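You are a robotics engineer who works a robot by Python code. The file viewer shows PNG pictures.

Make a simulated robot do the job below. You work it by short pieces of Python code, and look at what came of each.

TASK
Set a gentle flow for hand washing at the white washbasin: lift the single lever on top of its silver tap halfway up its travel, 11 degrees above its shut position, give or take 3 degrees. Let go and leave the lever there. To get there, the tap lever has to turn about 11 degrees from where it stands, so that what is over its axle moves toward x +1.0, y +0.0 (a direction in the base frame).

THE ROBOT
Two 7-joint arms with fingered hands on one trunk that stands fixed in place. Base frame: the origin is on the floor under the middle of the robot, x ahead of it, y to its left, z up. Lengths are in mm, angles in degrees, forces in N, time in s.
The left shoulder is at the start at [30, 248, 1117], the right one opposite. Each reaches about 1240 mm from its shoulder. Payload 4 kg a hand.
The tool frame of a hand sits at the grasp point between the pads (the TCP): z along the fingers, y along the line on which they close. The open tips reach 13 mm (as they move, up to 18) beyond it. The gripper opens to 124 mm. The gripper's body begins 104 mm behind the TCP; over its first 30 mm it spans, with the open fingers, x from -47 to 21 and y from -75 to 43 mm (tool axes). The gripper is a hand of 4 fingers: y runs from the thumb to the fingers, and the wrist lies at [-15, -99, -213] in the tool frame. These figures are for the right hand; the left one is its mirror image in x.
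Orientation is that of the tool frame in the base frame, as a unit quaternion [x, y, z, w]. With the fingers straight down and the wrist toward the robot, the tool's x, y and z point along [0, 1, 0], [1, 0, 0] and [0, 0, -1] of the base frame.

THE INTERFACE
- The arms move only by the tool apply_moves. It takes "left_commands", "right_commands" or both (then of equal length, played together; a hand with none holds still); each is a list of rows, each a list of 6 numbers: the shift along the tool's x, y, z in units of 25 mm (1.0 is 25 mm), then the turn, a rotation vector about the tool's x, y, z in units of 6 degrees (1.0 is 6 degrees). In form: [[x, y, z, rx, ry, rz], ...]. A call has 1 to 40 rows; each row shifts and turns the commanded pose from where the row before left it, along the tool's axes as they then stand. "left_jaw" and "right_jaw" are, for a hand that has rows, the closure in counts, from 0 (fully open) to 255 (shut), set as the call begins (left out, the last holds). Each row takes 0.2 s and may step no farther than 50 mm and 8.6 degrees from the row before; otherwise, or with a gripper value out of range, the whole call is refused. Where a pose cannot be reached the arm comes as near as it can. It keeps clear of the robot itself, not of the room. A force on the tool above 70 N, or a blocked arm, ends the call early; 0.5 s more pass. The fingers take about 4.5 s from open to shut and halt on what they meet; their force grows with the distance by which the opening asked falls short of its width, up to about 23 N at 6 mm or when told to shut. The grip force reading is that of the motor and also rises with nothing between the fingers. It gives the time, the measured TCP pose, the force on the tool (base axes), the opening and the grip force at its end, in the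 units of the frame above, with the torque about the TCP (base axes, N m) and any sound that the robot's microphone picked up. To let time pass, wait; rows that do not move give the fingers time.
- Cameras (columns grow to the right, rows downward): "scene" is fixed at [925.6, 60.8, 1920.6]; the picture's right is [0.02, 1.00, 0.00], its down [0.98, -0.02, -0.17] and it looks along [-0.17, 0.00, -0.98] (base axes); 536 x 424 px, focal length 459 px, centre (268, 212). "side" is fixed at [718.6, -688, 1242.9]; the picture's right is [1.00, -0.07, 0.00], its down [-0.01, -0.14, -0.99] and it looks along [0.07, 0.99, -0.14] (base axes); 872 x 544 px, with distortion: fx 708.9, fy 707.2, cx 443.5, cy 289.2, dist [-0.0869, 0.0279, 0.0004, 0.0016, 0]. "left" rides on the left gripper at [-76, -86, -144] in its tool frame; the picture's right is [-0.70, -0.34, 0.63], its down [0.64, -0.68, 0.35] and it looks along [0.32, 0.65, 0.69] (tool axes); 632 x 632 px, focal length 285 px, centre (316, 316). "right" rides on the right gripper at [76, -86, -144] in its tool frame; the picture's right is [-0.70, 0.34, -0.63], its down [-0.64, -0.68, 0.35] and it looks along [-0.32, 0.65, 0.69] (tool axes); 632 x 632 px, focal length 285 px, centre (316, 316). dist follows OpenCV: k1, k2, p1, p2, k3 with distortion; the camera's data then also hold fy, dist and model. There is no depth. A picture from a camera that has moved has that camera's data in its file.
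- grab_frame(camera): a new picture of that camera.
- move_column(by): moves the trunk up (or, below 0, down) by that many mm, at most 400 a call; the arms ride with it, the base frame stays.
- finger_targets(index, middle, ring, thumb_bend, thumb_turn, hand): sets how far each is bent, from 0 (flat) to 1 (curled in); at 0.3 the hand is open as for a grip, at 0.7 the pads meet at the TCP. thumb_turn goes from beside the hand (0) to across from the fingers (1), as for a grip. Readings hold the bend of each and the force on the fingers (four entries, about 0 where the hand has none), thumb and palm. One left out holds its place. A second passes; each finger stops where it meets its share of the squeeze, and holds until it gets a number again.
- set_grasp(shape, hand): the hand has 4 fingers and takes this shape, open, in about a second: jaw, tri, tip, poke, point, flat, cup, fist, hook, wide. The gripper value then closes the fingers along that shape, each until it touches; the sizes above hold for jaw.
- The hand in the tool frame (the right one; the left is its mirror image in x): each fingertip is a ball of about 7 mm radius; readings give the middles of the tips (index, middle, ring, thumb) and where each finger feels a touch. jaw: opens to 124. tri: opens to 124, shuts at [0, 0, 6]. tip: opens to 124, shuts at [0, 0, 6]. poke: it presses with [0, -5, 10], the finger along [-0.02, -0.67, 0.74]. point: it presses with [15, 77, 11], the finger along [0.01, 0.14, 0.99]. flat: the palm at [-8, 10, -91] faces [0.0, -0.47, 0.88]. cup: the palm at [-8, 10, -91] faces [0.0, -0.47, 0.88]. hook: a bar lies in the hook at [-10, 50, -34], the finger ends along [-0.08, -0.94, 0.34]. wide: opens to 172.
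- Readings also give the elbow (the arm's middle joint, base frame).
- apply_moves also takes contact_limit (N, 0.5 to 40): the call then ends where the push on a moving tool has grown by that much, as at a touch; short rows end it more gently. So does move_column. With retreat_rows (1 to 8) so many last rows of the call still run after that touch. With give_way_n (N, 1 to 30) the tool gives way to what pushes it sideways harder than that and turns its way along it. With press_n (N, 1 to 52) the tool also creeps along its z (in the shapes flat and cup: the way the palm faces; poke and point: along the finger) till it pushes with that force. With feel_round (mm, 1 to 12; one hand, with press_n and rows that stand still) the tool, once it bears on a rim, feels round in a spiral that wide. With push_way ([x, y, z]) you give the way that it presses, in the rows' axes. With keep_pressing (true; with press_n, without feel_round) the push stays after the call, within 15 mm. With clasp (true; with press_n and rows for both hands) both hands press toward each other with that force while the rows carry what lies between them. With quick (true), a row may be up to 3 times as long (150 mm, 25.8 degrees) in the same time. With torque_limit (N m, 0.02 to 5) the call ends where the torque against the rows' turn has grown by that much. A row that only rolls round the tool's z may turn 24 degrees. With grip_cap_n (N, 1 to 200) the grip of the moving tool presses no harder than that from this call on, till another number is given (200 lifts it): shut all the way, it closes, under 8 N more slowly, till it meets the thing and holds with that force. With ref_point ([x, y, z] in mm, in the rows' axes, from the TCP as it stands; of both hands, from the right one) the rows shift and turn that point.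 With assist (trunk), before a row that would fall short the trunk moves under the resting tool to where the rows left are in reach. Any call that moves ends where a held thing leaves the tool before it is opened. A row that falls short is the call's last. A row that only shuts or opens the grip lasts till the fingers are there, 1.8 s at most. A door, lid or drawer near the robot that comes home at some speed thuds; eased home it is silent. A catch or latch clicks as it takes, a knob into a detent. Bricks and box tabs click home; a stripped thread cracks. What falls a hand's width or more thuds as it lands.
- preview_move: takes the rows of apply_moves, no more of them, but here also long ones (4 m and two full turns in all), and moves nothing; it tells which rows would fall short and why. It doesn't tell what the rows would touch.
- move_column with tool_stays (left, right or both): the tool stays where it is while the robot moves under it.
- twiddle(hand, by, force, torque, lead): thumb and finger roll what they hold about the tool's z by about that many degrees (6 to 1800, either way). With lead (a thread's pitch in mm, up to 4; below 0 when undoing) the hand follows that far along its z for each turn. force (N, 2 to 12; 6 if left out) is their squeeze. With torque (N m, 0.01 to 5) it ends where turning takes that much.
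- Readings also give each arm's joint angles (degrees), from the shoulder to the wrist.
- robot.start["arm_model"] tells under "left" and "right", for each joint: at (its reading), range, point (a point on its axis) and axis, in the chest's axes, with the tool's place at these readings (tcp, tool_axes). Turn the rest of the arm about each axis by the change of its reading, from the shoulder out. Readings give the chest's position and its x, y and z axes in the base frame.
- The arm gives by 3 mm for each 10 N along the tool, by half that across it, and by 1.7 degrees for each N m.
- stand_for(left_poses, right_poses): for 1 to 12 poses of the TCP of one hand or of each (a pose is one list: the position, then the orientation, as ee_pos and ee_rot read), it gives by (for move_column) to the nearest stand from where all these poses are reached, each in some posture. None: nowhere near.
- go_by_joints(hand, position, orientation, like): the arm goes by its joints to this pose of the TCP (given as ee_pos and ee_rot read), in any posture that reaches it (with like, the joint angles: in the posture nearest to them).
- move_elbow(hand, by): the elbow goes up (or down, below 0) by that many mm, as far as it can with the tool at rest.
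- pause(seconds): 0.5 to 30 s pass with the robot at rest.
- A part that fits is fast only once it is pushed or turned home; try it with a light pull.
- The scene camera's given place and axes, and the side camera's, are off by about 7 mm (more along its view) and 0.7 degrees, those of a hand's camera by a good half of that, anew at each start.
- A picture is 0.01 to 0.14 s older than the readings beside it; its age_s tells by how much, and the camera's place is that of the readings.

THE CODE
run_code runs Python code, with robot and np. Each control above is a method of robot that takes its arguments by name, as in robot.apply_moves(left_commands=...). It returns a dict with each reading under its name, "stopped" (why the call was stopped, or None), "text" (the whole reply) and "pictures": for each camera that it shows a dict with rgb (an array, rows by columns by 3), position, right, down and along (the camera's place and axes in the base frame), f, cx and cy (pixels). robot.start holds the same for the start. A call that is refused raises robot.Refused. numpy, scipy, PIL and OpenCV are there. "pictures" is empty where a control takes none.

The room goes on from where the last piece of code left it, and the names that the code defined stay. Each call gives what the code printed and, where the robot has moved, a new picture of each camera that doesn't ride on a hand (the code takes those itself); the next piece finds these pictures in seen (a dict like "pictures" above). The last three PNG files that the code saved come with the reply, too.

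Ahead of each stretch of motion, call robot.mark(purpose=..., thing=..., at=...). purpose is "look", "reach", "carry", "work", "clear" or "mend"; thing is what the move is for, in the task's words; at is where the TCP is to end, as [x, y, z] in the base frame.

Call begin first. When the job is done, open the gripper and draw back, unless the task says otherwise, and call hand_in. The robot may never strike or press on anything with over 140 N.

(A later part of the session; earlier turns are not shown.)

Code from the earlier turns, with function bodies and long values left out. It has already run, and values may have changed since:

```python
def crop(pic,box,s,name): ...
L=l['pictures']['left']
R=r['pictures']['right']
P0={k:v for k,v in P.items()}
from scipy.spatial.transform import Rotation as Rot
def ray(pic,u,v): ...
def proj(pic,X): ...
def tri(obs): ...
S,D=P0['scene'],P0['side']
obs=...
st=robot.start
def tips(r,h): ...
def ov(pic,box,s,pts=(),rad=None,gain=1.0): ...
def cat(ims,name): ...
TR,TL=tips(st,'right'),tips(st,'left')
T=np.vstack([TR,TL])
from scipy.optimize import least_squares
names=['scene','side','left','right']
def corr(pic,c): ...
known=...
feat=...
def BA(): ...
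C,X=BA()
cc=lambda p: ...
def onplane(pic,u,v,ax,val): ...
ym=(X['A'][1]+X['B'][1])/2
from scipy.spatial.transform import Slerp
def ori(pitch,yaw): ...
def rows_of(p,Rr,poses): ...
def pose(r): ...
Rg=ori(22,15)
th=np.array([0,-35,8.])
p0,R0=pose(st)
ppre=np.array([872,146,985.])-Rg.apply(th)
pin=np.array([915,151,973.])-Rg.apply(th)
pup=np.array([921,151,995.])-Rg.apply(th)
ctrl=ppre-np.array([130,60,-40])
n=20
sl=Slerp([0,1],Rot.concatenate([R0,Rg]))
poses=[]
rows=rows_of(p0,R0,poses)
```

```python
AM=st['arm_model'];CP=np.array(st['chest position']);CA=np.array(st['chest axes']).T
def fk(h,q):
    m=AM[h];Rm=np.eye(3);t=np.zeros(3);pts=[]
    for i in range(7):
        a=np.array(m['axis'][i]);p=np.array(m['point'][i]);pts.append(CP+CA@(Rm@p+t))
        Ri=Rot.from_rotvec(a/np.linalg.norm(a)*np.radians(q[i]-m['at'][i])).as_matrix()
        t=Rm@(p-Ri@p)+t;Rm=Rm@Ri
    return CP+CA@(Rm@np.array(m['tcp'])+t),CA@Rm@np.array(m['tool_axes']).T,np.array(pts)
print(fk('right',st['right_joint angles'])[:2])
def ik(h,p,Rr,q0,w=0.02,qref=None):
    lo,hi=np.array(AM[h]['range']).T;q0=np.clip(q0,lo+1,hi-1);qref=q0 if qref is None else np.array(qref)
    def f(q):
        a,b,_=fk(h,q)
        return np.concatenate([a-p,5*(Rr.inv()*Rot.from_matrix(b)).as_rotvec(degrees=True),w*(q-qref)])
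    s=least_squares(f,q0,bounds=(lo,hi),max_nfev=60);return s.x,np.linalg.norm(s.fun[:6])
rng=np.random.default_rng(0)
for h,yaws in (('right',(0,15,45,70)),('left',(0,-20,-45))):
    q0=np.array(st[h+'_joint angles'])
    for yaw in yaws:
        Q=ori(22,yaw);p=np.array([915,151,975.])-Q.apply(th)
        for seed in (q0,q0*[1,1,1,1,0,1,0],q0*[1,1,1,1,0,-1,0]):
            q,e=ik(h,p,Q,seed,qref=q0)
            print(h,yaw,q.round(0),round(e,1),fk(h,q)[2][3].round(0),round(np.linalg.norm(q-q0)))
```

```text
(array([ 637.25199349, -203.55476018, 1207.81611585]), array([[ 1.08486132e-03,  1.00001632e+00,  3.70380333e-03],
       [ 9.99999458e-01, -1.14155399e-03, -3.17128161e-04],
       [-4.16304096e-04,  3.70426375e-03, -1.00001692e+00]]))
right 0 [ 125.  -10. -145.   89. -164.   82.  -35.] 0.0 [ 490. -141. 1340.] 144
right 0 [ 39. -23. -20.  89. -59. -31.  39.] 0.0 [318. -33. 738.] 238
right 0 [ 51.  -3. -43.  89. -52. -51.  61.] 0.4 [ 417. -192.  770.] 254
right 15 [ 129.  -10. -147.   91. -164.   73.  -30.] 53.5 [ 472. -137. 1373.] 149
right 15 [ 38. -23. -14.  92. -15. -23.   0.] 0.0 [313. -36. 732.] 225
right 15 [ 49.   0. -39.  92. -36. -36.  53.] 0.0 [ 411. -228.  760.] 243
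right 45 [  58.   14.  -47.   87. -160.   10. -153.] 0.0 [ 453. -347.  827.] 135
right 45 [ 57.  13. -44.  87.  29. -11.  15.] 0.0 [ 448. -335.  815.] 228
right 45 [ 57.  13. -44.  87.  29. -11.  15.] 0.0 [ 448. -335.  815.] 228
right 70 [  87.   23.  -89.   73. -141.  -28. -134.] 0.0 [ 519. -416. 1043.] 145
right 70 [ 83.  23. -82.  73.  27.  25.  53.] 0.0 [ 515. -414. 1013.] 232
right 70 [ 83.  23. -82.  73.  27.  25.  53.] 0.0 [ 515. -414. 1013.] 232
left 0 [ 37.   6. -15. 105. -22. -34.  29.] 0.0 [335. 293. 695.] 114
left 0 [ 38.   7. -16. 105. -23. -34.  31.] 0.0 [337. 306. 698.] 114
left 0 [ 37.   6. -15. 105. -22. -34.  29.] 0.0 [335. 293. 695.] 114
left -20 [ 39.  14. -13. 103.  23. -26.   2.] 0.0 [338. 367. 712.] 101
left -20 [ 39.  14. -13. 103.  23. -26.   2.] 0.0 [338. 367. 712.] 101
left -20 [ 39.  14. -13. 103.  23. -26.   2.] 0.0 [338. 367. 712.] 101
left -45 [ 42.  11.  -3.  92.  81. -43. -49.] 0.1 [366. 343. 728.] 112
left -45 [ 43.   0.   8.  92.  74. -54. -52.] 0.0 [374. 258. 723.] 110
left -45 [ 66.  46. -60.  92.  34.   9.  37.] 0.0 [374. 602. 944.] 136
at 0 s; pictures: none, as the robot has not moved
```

```python
print('wall',onplane(S,394,20,2,0),onplane(S,402,160,2,0),onplane(D,577,250,0,1068))
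def pose(r,h='left'): return np.array(r[h+'_ee_pos'],float),Rot.from_quat(r[h+'_ee_rot'])
Rg=ori(24,-10)
p0,R0=pose(st)
ppre=np.array([872,156,986.])-Rg.apply(th)
pin=np.array([915,151,972.])-Rg.apply(th)
pup=np.array([921,151,995.])-Rg.apply(th)
ctrl=ppre+np.array([-85,45,35])
n=17;sl=Slerp([0,1],Rot.concatenate([R0,Rg]))
poses=[]
for i in range(1,n+1):
    t=i/n;s=t*t*(3-2*t)
    poses.append(((1-s)**2*p0+2*s*(1-s)*ctrl+s*s*ppre,sl(s)))
rows=rows_of(p0,R0,poses)
print(ppre,pin,max(np.linalg.norm(r[:3]) for r in rows)*25,max(np.linalg.norm(r[3:]) for r in rows)*6)
print(robot.preview_move(left_commands=rows_of(p0,R0,poses+[(pin,Rg),(pup,Rg)]))['text'])
q=np.array(st['left_joint angles'])
for p,Q in poses+[(pin,Rg),(pup,Rg)]:
    q,e=ik('left',p,Q,q);pts=fk('left',q)[2]
    print(q.round(0),round(e,1),pts[3].round(0),pts[5].round(0),(p+Q.apply([0,-69,1])).round(0))
```

```text
wall [-278.   671.6    0. ] [383.1 664.2   0. ] [1068.   652.  1115.3]
[ 878.82217579  154.79706634 1021.22798416] [ 921.82217579  149.79706634 1007.22798416] 31.327029754103435 5.885312157391079
every row is in reach
left fingertips at the last pose, as now bent (base frame): [[957.0, 136.0, 1094.0], [960.0, 153.0, 1094.0], [959.0, 170.0, 1097.0], [900.0, 154.0, 969.0]]
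[  68.   36.  -13.  100.   42. -115.   18.] 0.0 [426. 549. 953.] [ 664.  437. 1356.] [ 696.  422. 1143.]
[  67.   36.  -13.  101.   42. -113.   18.] 0.0 [425. 545. 945.] [ 659.  425. 1348.] [ 698.  410. 1135.]
[  66.   35.  -13.  104.   40. -111.   20.] 0.0 [423. 539. 931.] [ 651.  408. 1335.] [ 701.  391. 1124.]
[  63.   34.  -13.  107.   38. -107.   21.] 0.0 [420. 531. 914.] [ 642.  386. 1317.] [ 706.  368. 1110.]
[  61.   33.  -13.  110.   36. -103.   22.] 0.0 [417. 522. 895.] [ 633.  362. 1294.] [ 712.  342. 1094.]
[ 58.  31. -14. 112.  32. -98.  23.] 0.0 [411. 511. 874.] [ 624.  338. 1269.] [ 721.  314. 1076.]
[ 56.  30. -15. 115.  28. -92.  24.] 0.0 [404. 500. 851.] [ 617.  313. 1240.] [ 731.  287. 1058.]
[ 53.  28. -16. 116.  24. -86.  25.] 0.0 [394. 488. 829.] [ 612.  291. 1210.] [ 744.  261. 1040.]
[ 50.  27. -17. 118.  19. -79.  26.] 0.0 [384. 475. 806.] [ 610.  271. 1179.] [ 758.  238. 1023.]
[ 47.  26. -18. 118.  14. -72.  26.] 0.0 [373. 463. 785.] [ 611.  254. 1148.] [ 773.  217. 1008.]
[ 45.  24. -19. 117.  10. -64.  27.] 0.0 [361. 450. 766.] [ 615.  240. 1118.] [789. 200. 994.]
[ 43.  23. -20. 116.   5. -57.  28.] 0.0 [351. 437. 750.] [ 621.  229. 1090.] [805. 186. 983.]
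[ 41.  21. -20. 115.   2. -50.  28.] 0.0 [342. 425. 737.] [ 628.  221. 1066.] [819. 176. 974.]
[ 39.  20. -20. 114.  -1. -45.  28.] 0.0 [335. 413. 726.] [ 636.  216. 1046.] [832. 168. 967.]
[ 38.  19. -19. 112.  -4. -40.  29.] 0.0 [330. 404. 718.] [ 643.  213. 1031.] [843. 163. 962.]
[ 38.  18. -19. 111.  -5. -37.  29.] 0.0 [327. 397. 714.] [ 648.  211. 1021.] [850. 160. 959.]
[ 38.  18. -19. 111.  -6. -36.  29.] 0.0 [326. 395. 712.] [ 650.  210. 1017.] [852. 160. 958.]
[ 40.  16. -19. 104.  -7. -32.  29.] 0.0 [344. 380. 721.] [ 693.  205. 1003.] [895. 155. 944.]
[ 42.  16. -20. 104.  -5. -33.  29.] 0.0 [360. 382. 734.] [ 699.  205. 1026.] [901. 155. 967.]
at 0 s; pictures: scene, side
```

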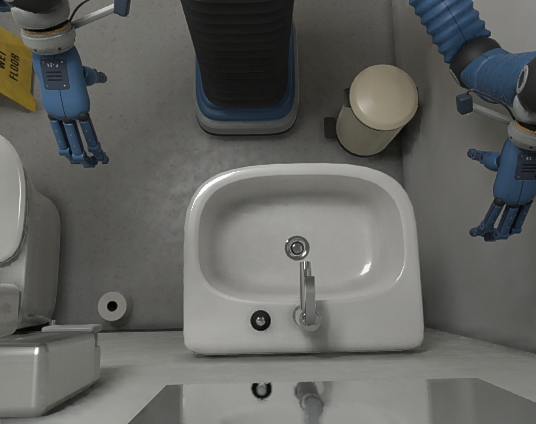

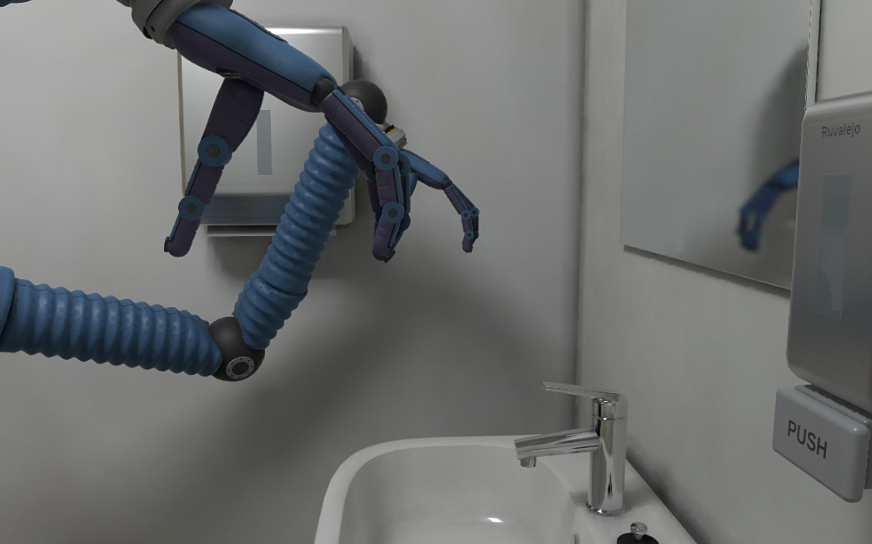

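```python
robot.mark(purpose='reach',thing='tap lever',at=[float(a) for a in ppre])
r1=robot.apply_moves(left_commands=rows,left_jaw=135)
print(r1['text']);print(tips(r1,'left').round(1))
def grab(n):
    p=robot.grab_frame(camera=n)['pictures'][n];p['name']=n;return p
def look(r):
    G={n:grab(n) for n in names}
    pts=list(tips(r,'left'))+[X['A'],X['B'],X['backB']]
    ov(cc(G['side']),(450,320,660,500),5,pts).save('a.png')
    ov(cc(G['left']),(150,150,632,632),2,pts).save('b.png')
    cat([ov(cc(G['scene']),(270,230,350,350),7,pts),ov(cc(G['right']),(30,50,170,190),6,pts)],'c.png')
    return G
G1=look(r1)
```

```text
clock: 4.4
left_ee_pos: [877.3, 155.3, 1023.0]
left_ee_rot: [0.643, 0.539, 0.35, 0.417]
left_force: [-0.2, -0.5, 0.1]
left_ft_torque: [-0.01, 0.01, 0.03]
left_width: 57.6
left_finger_force: 0.0
left_shape: jaw
left_bend: [0.51, 0.51, 0.51, 0.52, 1.0]
left_finger forces: [0.0, 0.0, 0.1, 0.1, 0.1, 0.0]
left_fingertips: [[-8.2, 35.5, 4.4], [9.9, 36.9, 5.1], [25.2, 37.2, -0.2], [0.9, -35.5, 5.9]]
left_joint angles: [40.0, 23.0, -23.6, 112.0, -9.4, -37.4, 38.4]
left_elbow: [332.9, 436.0, 735.6]
right_ee_pos: [642.5, -205.5, 1202.6]
right_ee_rot: [0.708, 0.706, 0.0, 0.0]
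right_force: [-0.1, -0.6, 0.0]
right_ft_torque: [0.0, 0.01, 0.05]
right_width: 123.9
right_finger_force: 0.0
right_shape: jaw
right_bend: [0.3, 0.3, 0.3, 0.3, 0.98]
right_finger forces: [0.0, 0.0, 0.1, 0.1, 0.1, 0.0]
right_fingertips: [[8.4, 69.1, 5.1], [-8.8, 68.7, 4.8], [-25.5, 70.3, 0.3], [-0.1, -69.3, 1.2]]
right_joint angles: [112.7, 50.6, -72.9, 116.2, -100.8, 96.7, -116.9]
right_elbow: [370.2, -629.9, 1231.5]
left joints allow a turn about the tool's z of: [110.0, -50.0]
trunk travel left (down, up): [-277.0, 201.0]
chest position: [-3.4, -1.0, 1117.5]
chest axes: [[0.9947, 0.0001, -0.1029], [0.0, 1.0, 0.001], [0.1029, -0.001, 0.9947]]
[[ 894.1  144.  1053.6]
 [ 898.4  161.6 1054.6]
 [ 896.4  177.5 1057.1]
 [ 868.5  157.8  988.2]]
at 4 s; pictures: scene, side, a.png, b.png, c.png
```

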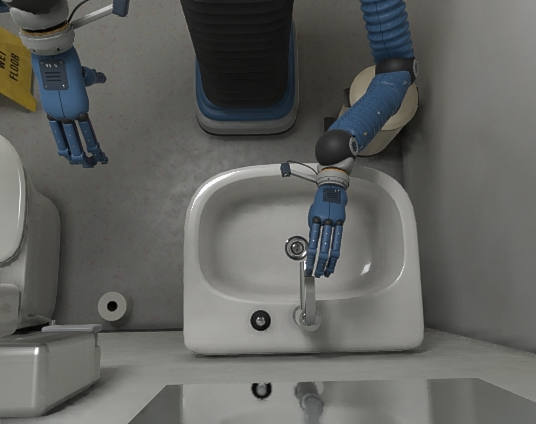

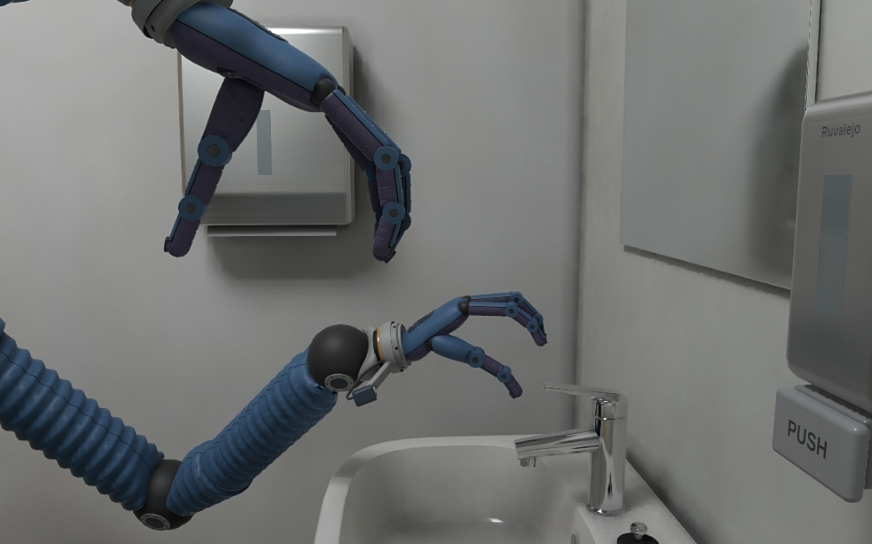

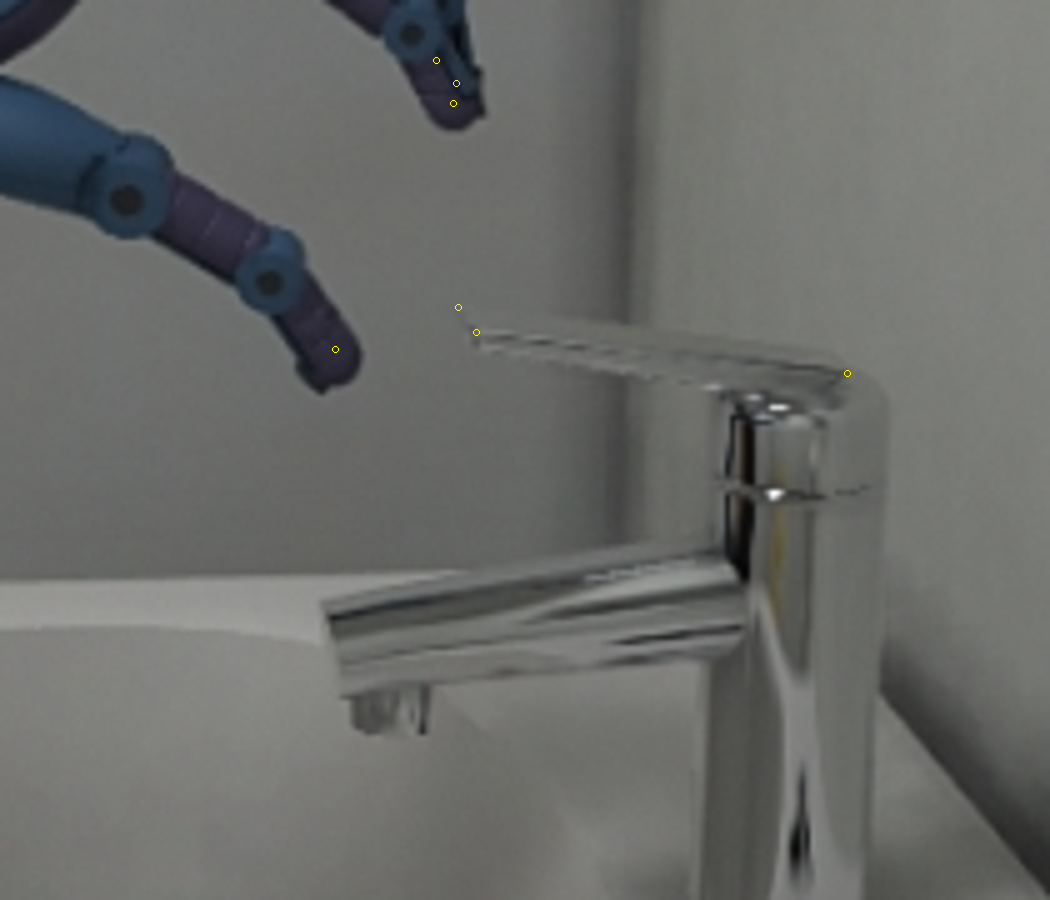

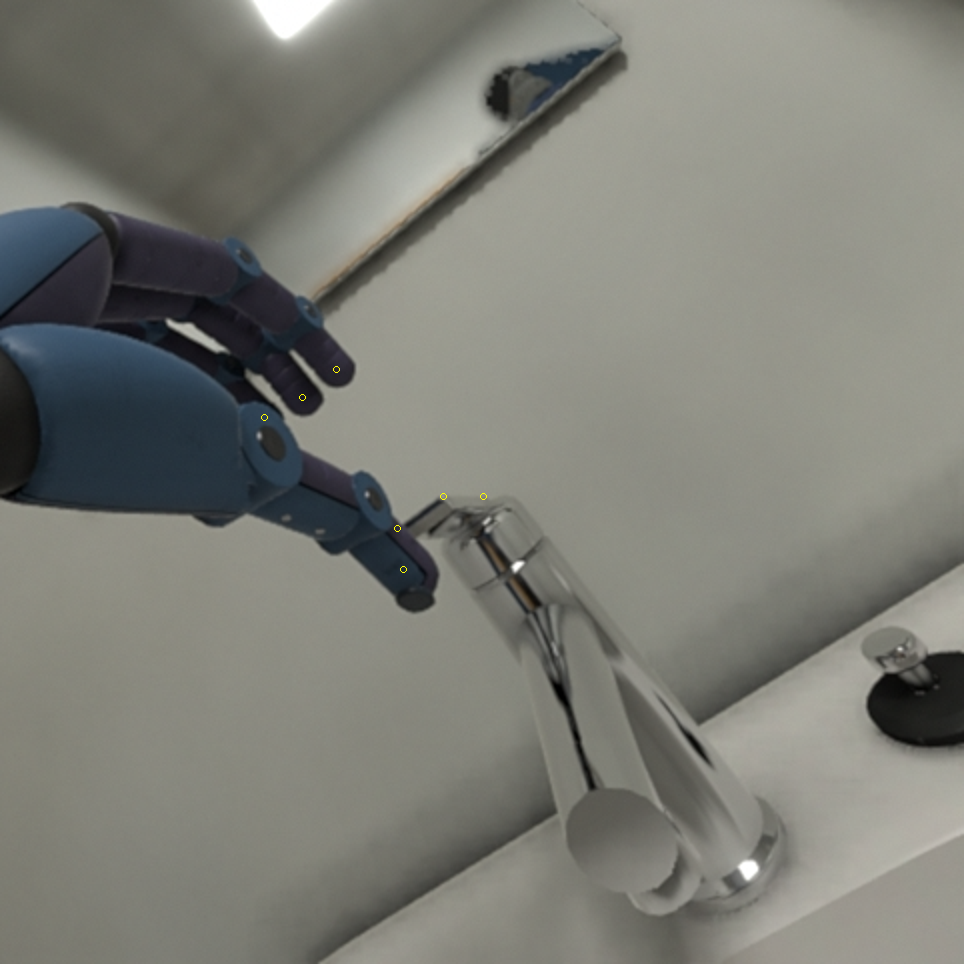

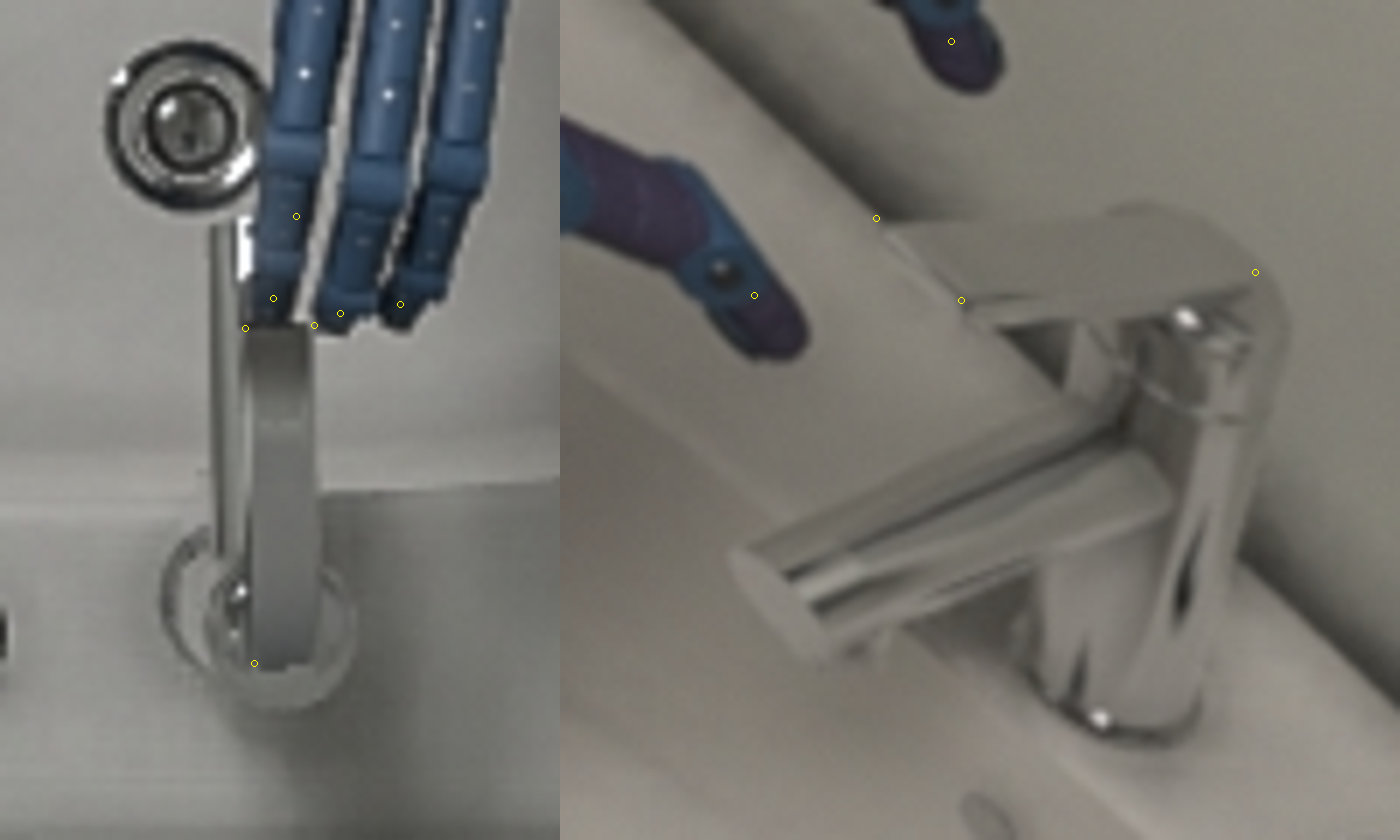

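```python
pts=list(tips(r1,'left'))+[X['A'],X['B'],X['backB'],X['plug'],np.array([867.4,151,911.7]),np.array([901.9,141.3,991.5]),np.array([901.9,160.8,991.5])]
ring=[np.array([986+22.5*np.cos(a),151+22.5*np.sin(a),953.5]) for a in np.linspace(0,2*np.pi,24)]
ov(cc(G1['left']),(310,370,450,480),8,pts+ring).save('a.png')
ov(cc(G1['left']),(400,440,632,632),4,pts).save('b.png')
ov(cc(G1['side']),(485,355,640,435),8,pts+ring,gain=1.5).save('c.png')
```

```text
at 4 s; pictures: a.png, b.png, c.png
```

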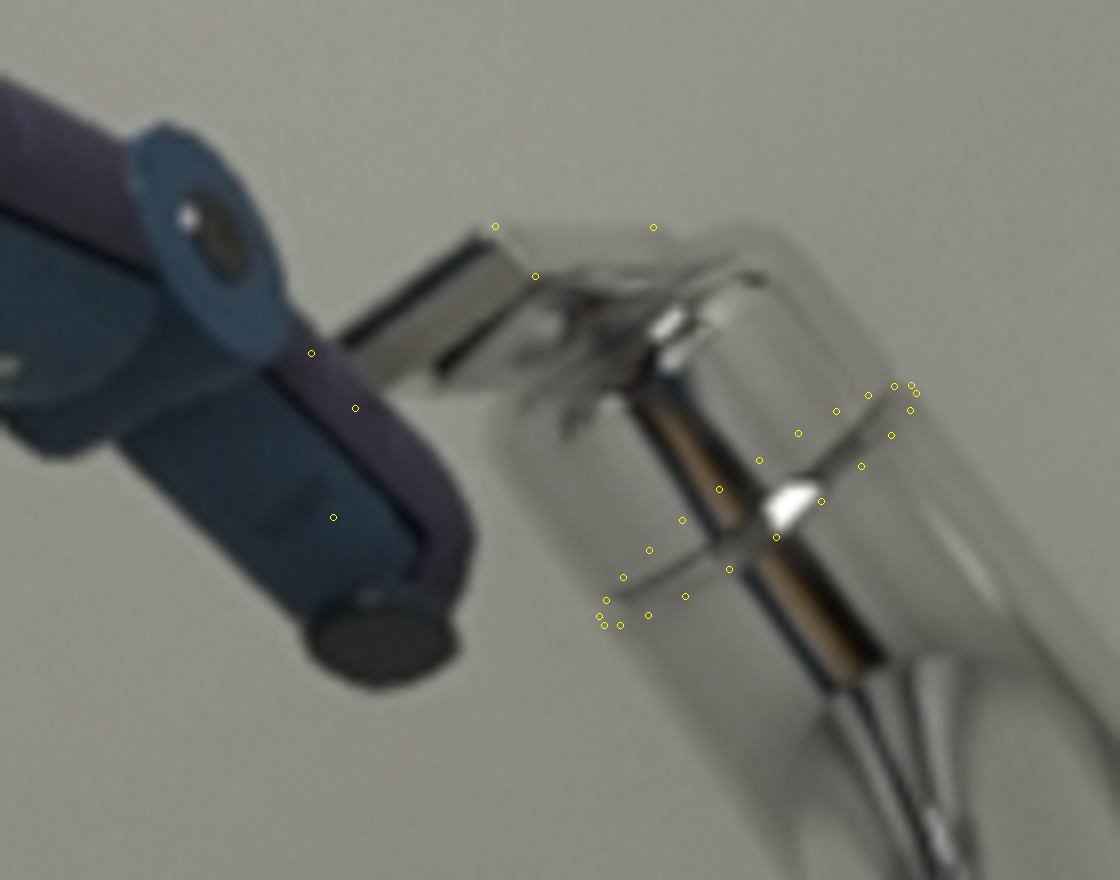

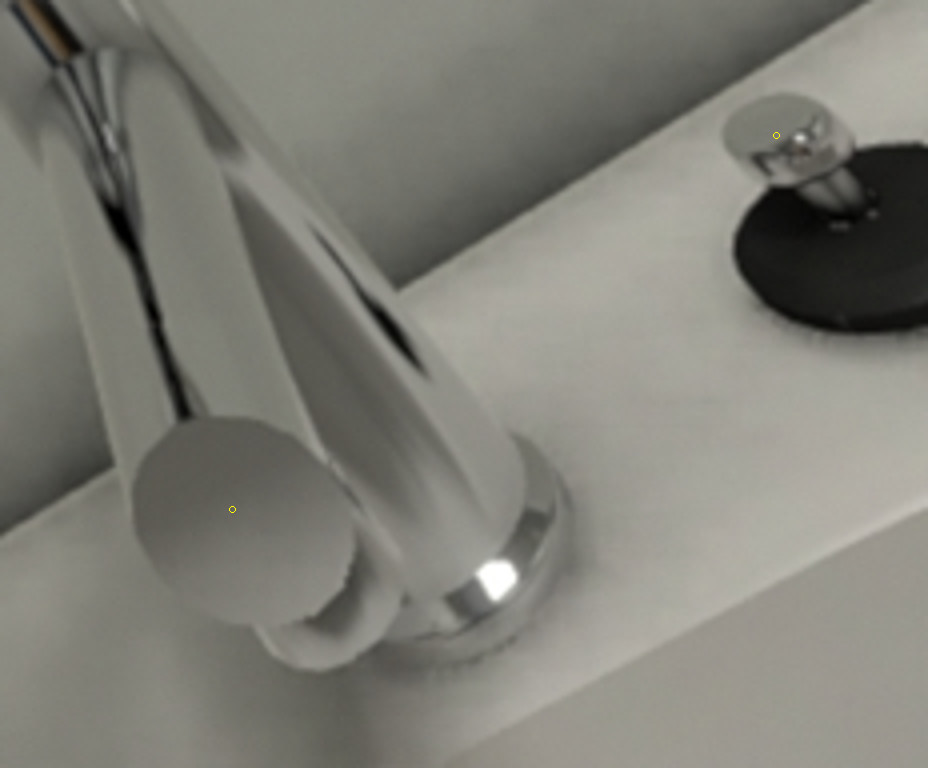

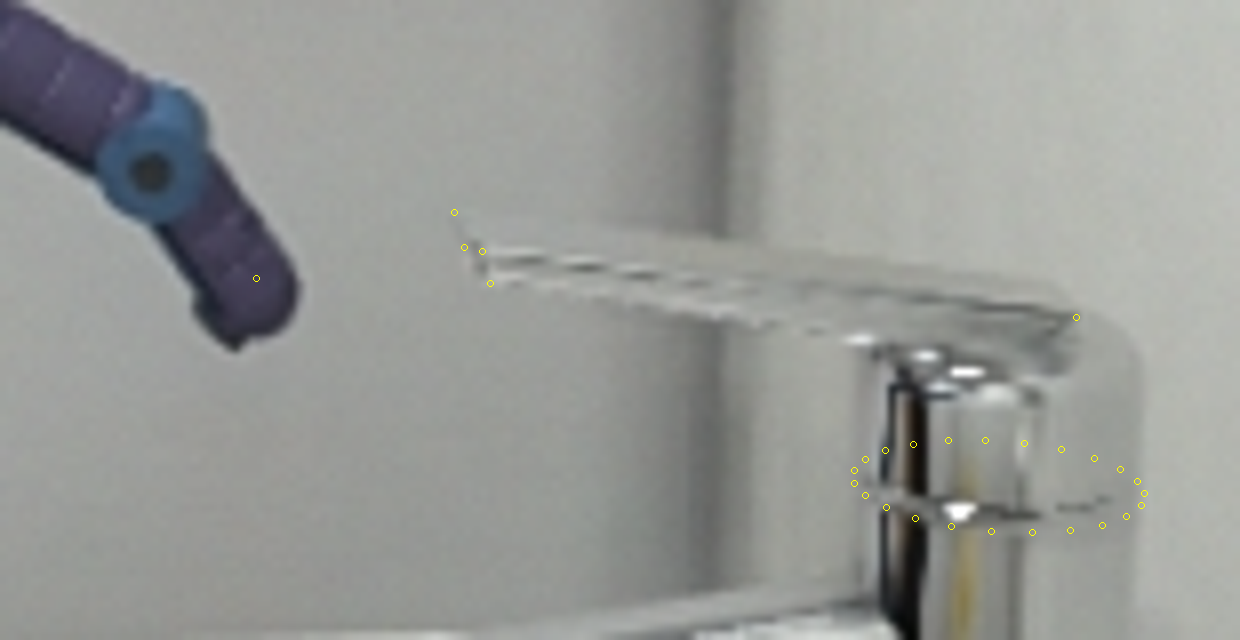

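```python
th=np.array(r1['left_fingertips'][3])
p1,R1=pose(r1);t1=p1+R1.apply(th)
Rg=ori(15,-10);t2=np.array([900,151.5,977.])
ctrl=np.array([892,152,972.])
n=7;sl=Slerp([0,1],Rot.concatenate([R1,Rg]));poses=[]
for i in range(1,n+1):
    t=i/n;s=t*t*(3-2*t)
    poses.append(((1-s)**2*t1+2*s*(1-s)*ctrl+s*s*t2-sl(s).apply(th),sl(s)))
rows=rows_of(p1,R1,poses)
q,e=ik('left',*poses[-1],np.array(r1['left_joint angles']));J=fk('left',q)[2];print(q.round(),J[3:6].round())
seg=J[4]+np.linspace(0,1,50)[:,None]*(J[5]-J[4]);cl=np.hypot(seg[:,0]-625,seg[:,2]-830).min();print('forearm axis to rim',cl)
assert cl>62
robot.mark(purpose='reach',thing='tap lever',at=[float(a) for a in poses[-1][0]])
r2=robot.apply_moves(left_commands=rows)
print(r2['text']);print(tips(r2,'left').round(1))
def look(r,extra=()):
    G={n:grab(n) for n in names}
    pts=list(tips(r,'left'))+[X['A'],X['B'],X['backB']]+list(extra)
    ov(cc(G['side']),(495,340,640,480),7,pts,gain=1.4).save('a.png')
    ov(cc(G['left']),(280,350,450,490),6,pts,gain=1.3).save('b.png')
    cat([ov(cc(G['scene']),(270,230,350,350),7,pts),ov(cc(G['right']),(30,50,170,190),6,pts)],'c.png')
    return G
G2=look(r2)
```

```text
[ 36.  15. -18. 106. -19. -22.  39.] [[319. 374. 700.]
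 [451. 324. 770.]
 [678. 205. 972.]]
forearm axis to rim 71.03805950773028
clock: 6.1
left_ee_pos: [902.7, 148.9, 1013.0]
left_ee_rot: [0.609, 0.509, 0.389, 0.468]
left_force: [0.8, -0.2, -0.3]
left_ft_torque: [0.03, -0.01, 0.01]
left_width: 57.6
left_finger_force: 0.0
left_shape: jaw
left_bend: [0.51, 0.51, 0.51, 0.52, 1.0]
left_finger forces: [0.0, 0.0, 0.1, 0.0, 0.1, 0.1]
left_fingertips: [[-8.2, 35.5, 4.4], [9.9, 36.9, 5.1], [25.2, 37.2, -0.2], [0.9, -35.5, 5.9]]
left_joint angles: [36.6, 16.5, -19.3, 106.3, -20.3, -23.0, 41.3]
left_elbow: [320.0, 381.8, 704.8]
right_ee_pos: [642.4, -205.6, 1202.6]
right_ee_rot: [0.708, 0.706, 0.0, 0.0]
right_force: [0.7, -0.1, 0.0]
right_ft_torque: [-0.01, -0.01, 0.02]
right_width: 123.9
right_finger_force: 0.0
right_shape: jaw
right_bend: [0.3, 0.3, 0.3, 0.3, 0.98]
right_finger forces: [0.0, 0.1, 0.0, 0.0, 0.0, 0.0]
right_fingertips: [[8.4, 69.1, 5.1], [-8.8, 68.7, 4.8], [-25.5, 70.3, 0.3], [-0.1, -69.3, 1.2]]
right_joint angles: [112.7, 50.5, -73.0, 116.2, -100.8, 96.7, -116.9]
right_elbow: [368.0, -624.4, 1230.5]
left joints allow a turn about the tool's z of: [130.0, -30.0]
trunk travel left (down, up): [-277.0, 201.0]
chest position: [-3.5, -1.4, 1118.0]
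chest axes: [[0.9947, 0.0002, -0.1025], [0.0, 1.0, 0.0013], [0.1025, -0.0013, 0.9947]]
[[ 914.5  138.5 1046.2]
 [ 918.8  156.1 1047.3]
 [ 916.5  172.1 1048.9]
 [ 899.4  150.3  977.2]]
at 6 s; pictures: scene, side, a.png, b.png, c.png
```

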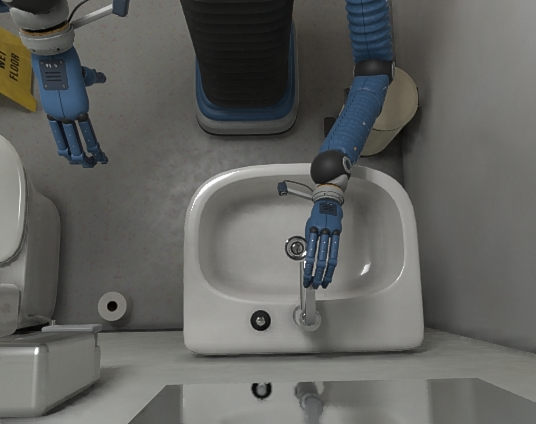

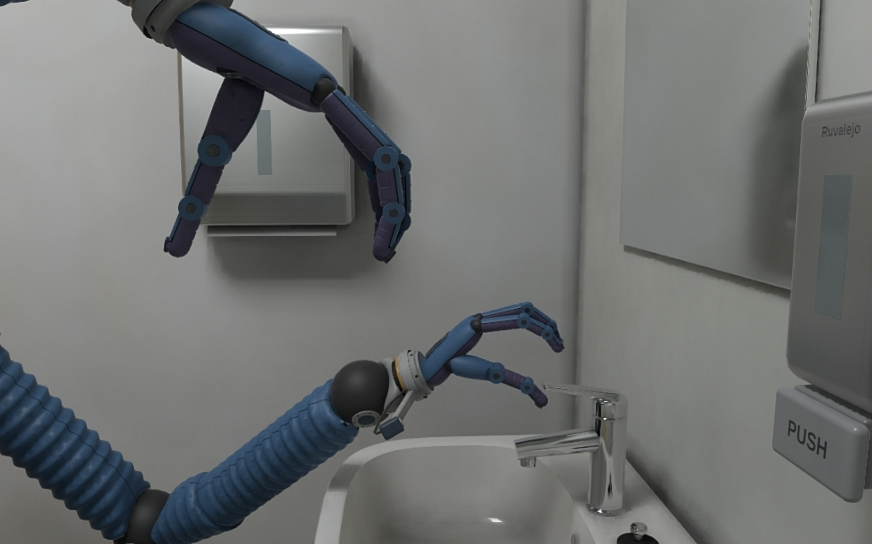

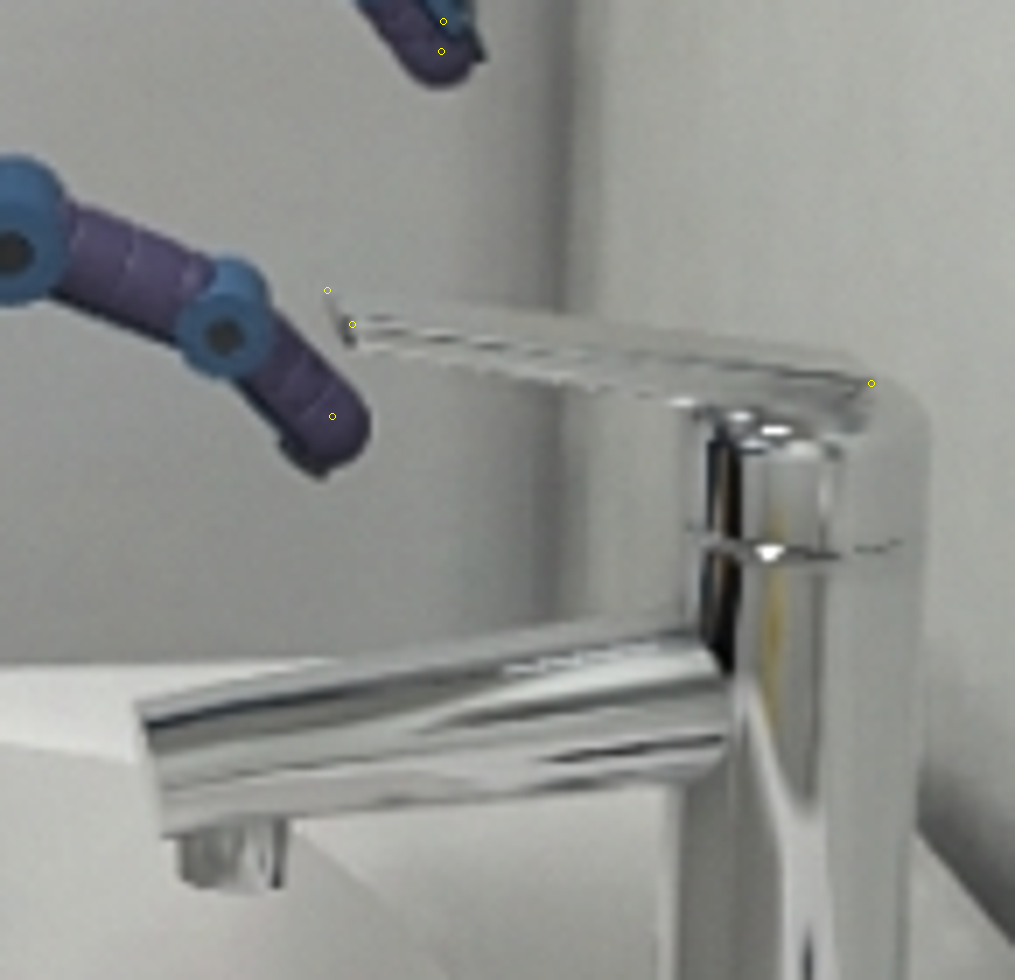

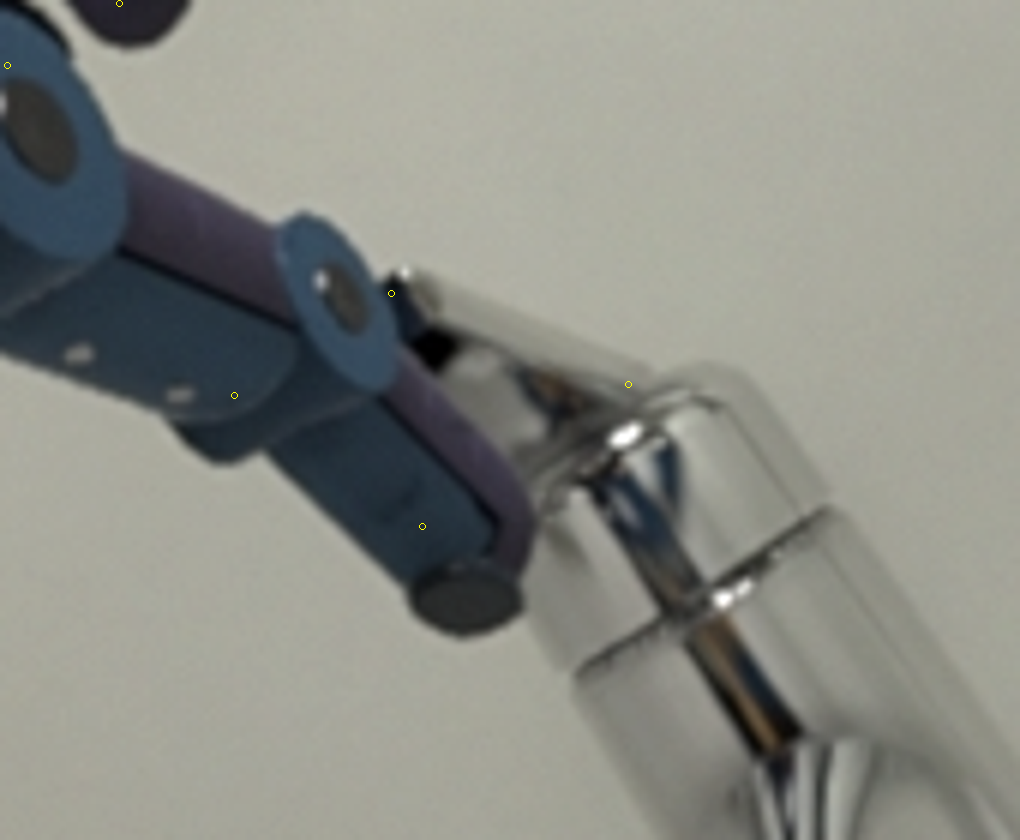

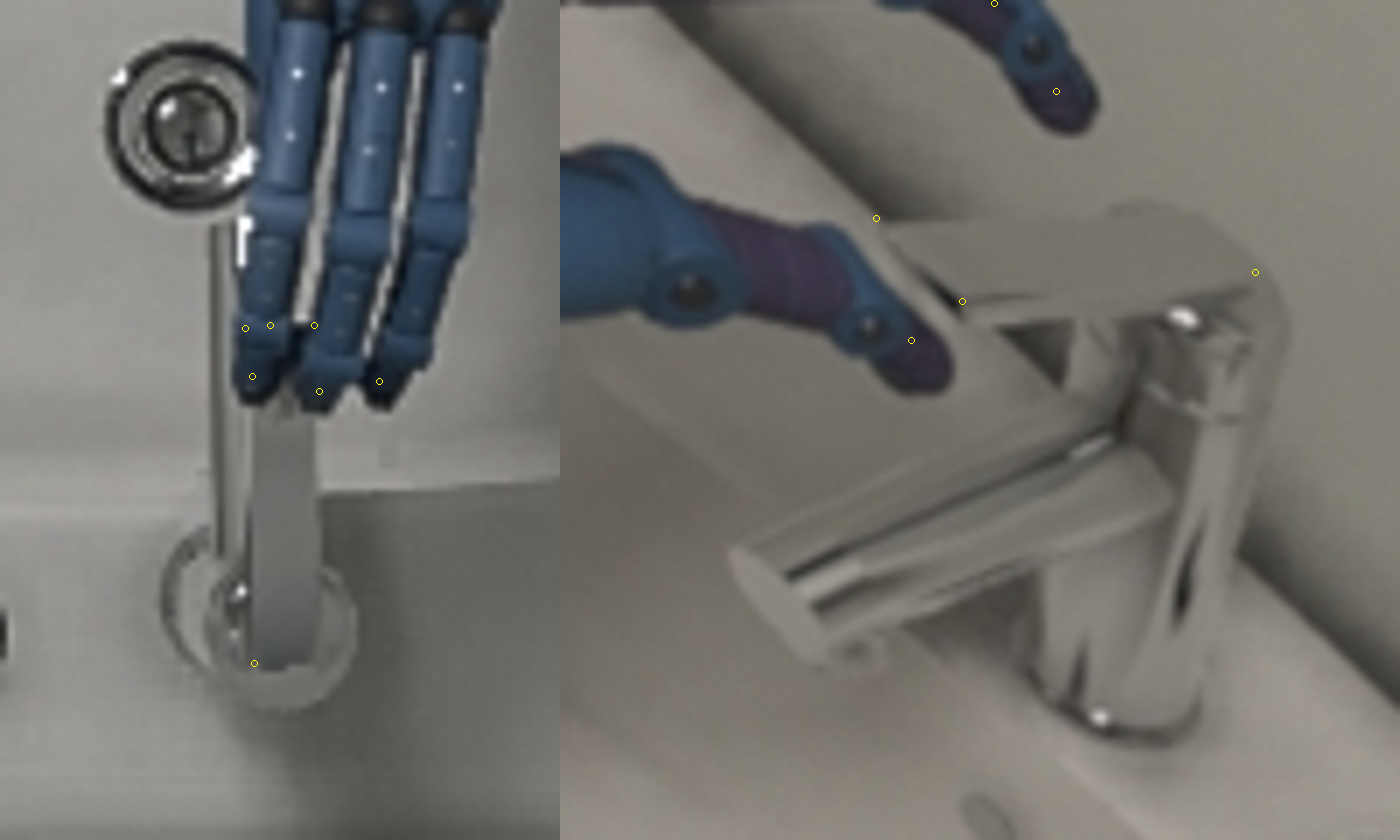

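```python
AX=np.array([986,151,957.])
def turn(Pt,a): return AX+Rot.from_euler('y',a,degrees=True).apply(Pt-AX)
E=np.array([901.5,151,992.])
p2,R2=pose(r2);gap=np.array([4.2,0,5.2])
poses=[(p2+gap*s,R2) for s in (.25,.62,1)]+[(p2+gap+turn(E,a)-E,R2) for a in (1.5,3,4.5,6,7.5,9,10.2,11)]
robot.mark(purpose='work',thing='tap lever',at=[float(a) for a in poses[-1][0]])
r3=robot.apply_moves(left_commands=rows_of(p2,R2,poses),contact_limit=25)
print(r3['text']);print(tips(r3,'left').round(1))
G3=look(r3,[turn(X[k],11) for k in ('A','B','backB')])
```

```text
clock: 8.6
left_ee_pos: [915.7, 147.5, 1034.6]
left_ee_rot: [0.609, 0.51, 0.389, 0.467]
left_force: [-1.3, 0.9, -1.0]
left_ft_torque: [0.01, 0.05, 0.0]
left_width: 58.3
left_finger_force: 0.0
left_shape: jaw
left_bend: [0.51, 0.51, 0.51, 0.51, 1.0]
left_finger forces: [0.0, 0.0, 0.0, 0.0, 1.3, 0.1]
left_fingertips: [[-8.2, 35.5, 4.4], [9.9, 36.9, 5.1], [25.2, 37.2, -0.2], [0.1, -36.8, 5.9]]
left_touch: [-, -, -, [-0.1, -25.1, 0.2]]
left_joint angles: [39.3, 16.9, -20.0, 105.2, -18.7, -24.2, 40.9]
left_elbow: [335.3, 385.6, 717.9]
right_ee_pos: [642.5, -205.4, 1202.6]
right_ee_rot: [0.708, 0.706, 0.0, 0.0]
right_force: [-0.2, 0.0, -0.8]
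right_ft_torque: [0.02, 0.01, -0.02]
right_width: 123.9
right_finger_force: 0.0
right_shape: jaw
right_bend: [0.3, 0.3, 0.3, 0.3, 0.98]
right_finger forces: [0.0, 0.0, 0.1, 0.0, 0.0, 0.1]
right_fingertips: [[8.4, 69.1, 5.1], [-8.8, 68.7, 4.8], [-25.5, 70.3, 0.3], [-0.1, -69.3, 1.2]]
right_joint angles: [112.7, 50.5, -73.0, 116.2, -100.8, 96.7, -116.9]
right_elbow: [368.0, -624.4, 1230.5]
left joints allow a turn about the tool's z of: [130.0, -40.0]
trunk travel left (down, up): [-277.0, 201.0]
chest position: [-3.4, -1.3, 1118.0]
chest axes: [[0.9947, 0.0001, -0.1025], [0.0, 1.0, 0.0013], [0.1025, -0.0013, 0.9947]]
[[ 927.6  137.1 1067.7]
 [ 931.8  154.7 1068.9]
 [ 929.6  170.7 1070.5]
 [ 911.8  148.2  997.5]]
at 9 s; pictures: scene, side, a.png, b.png, c.png
```

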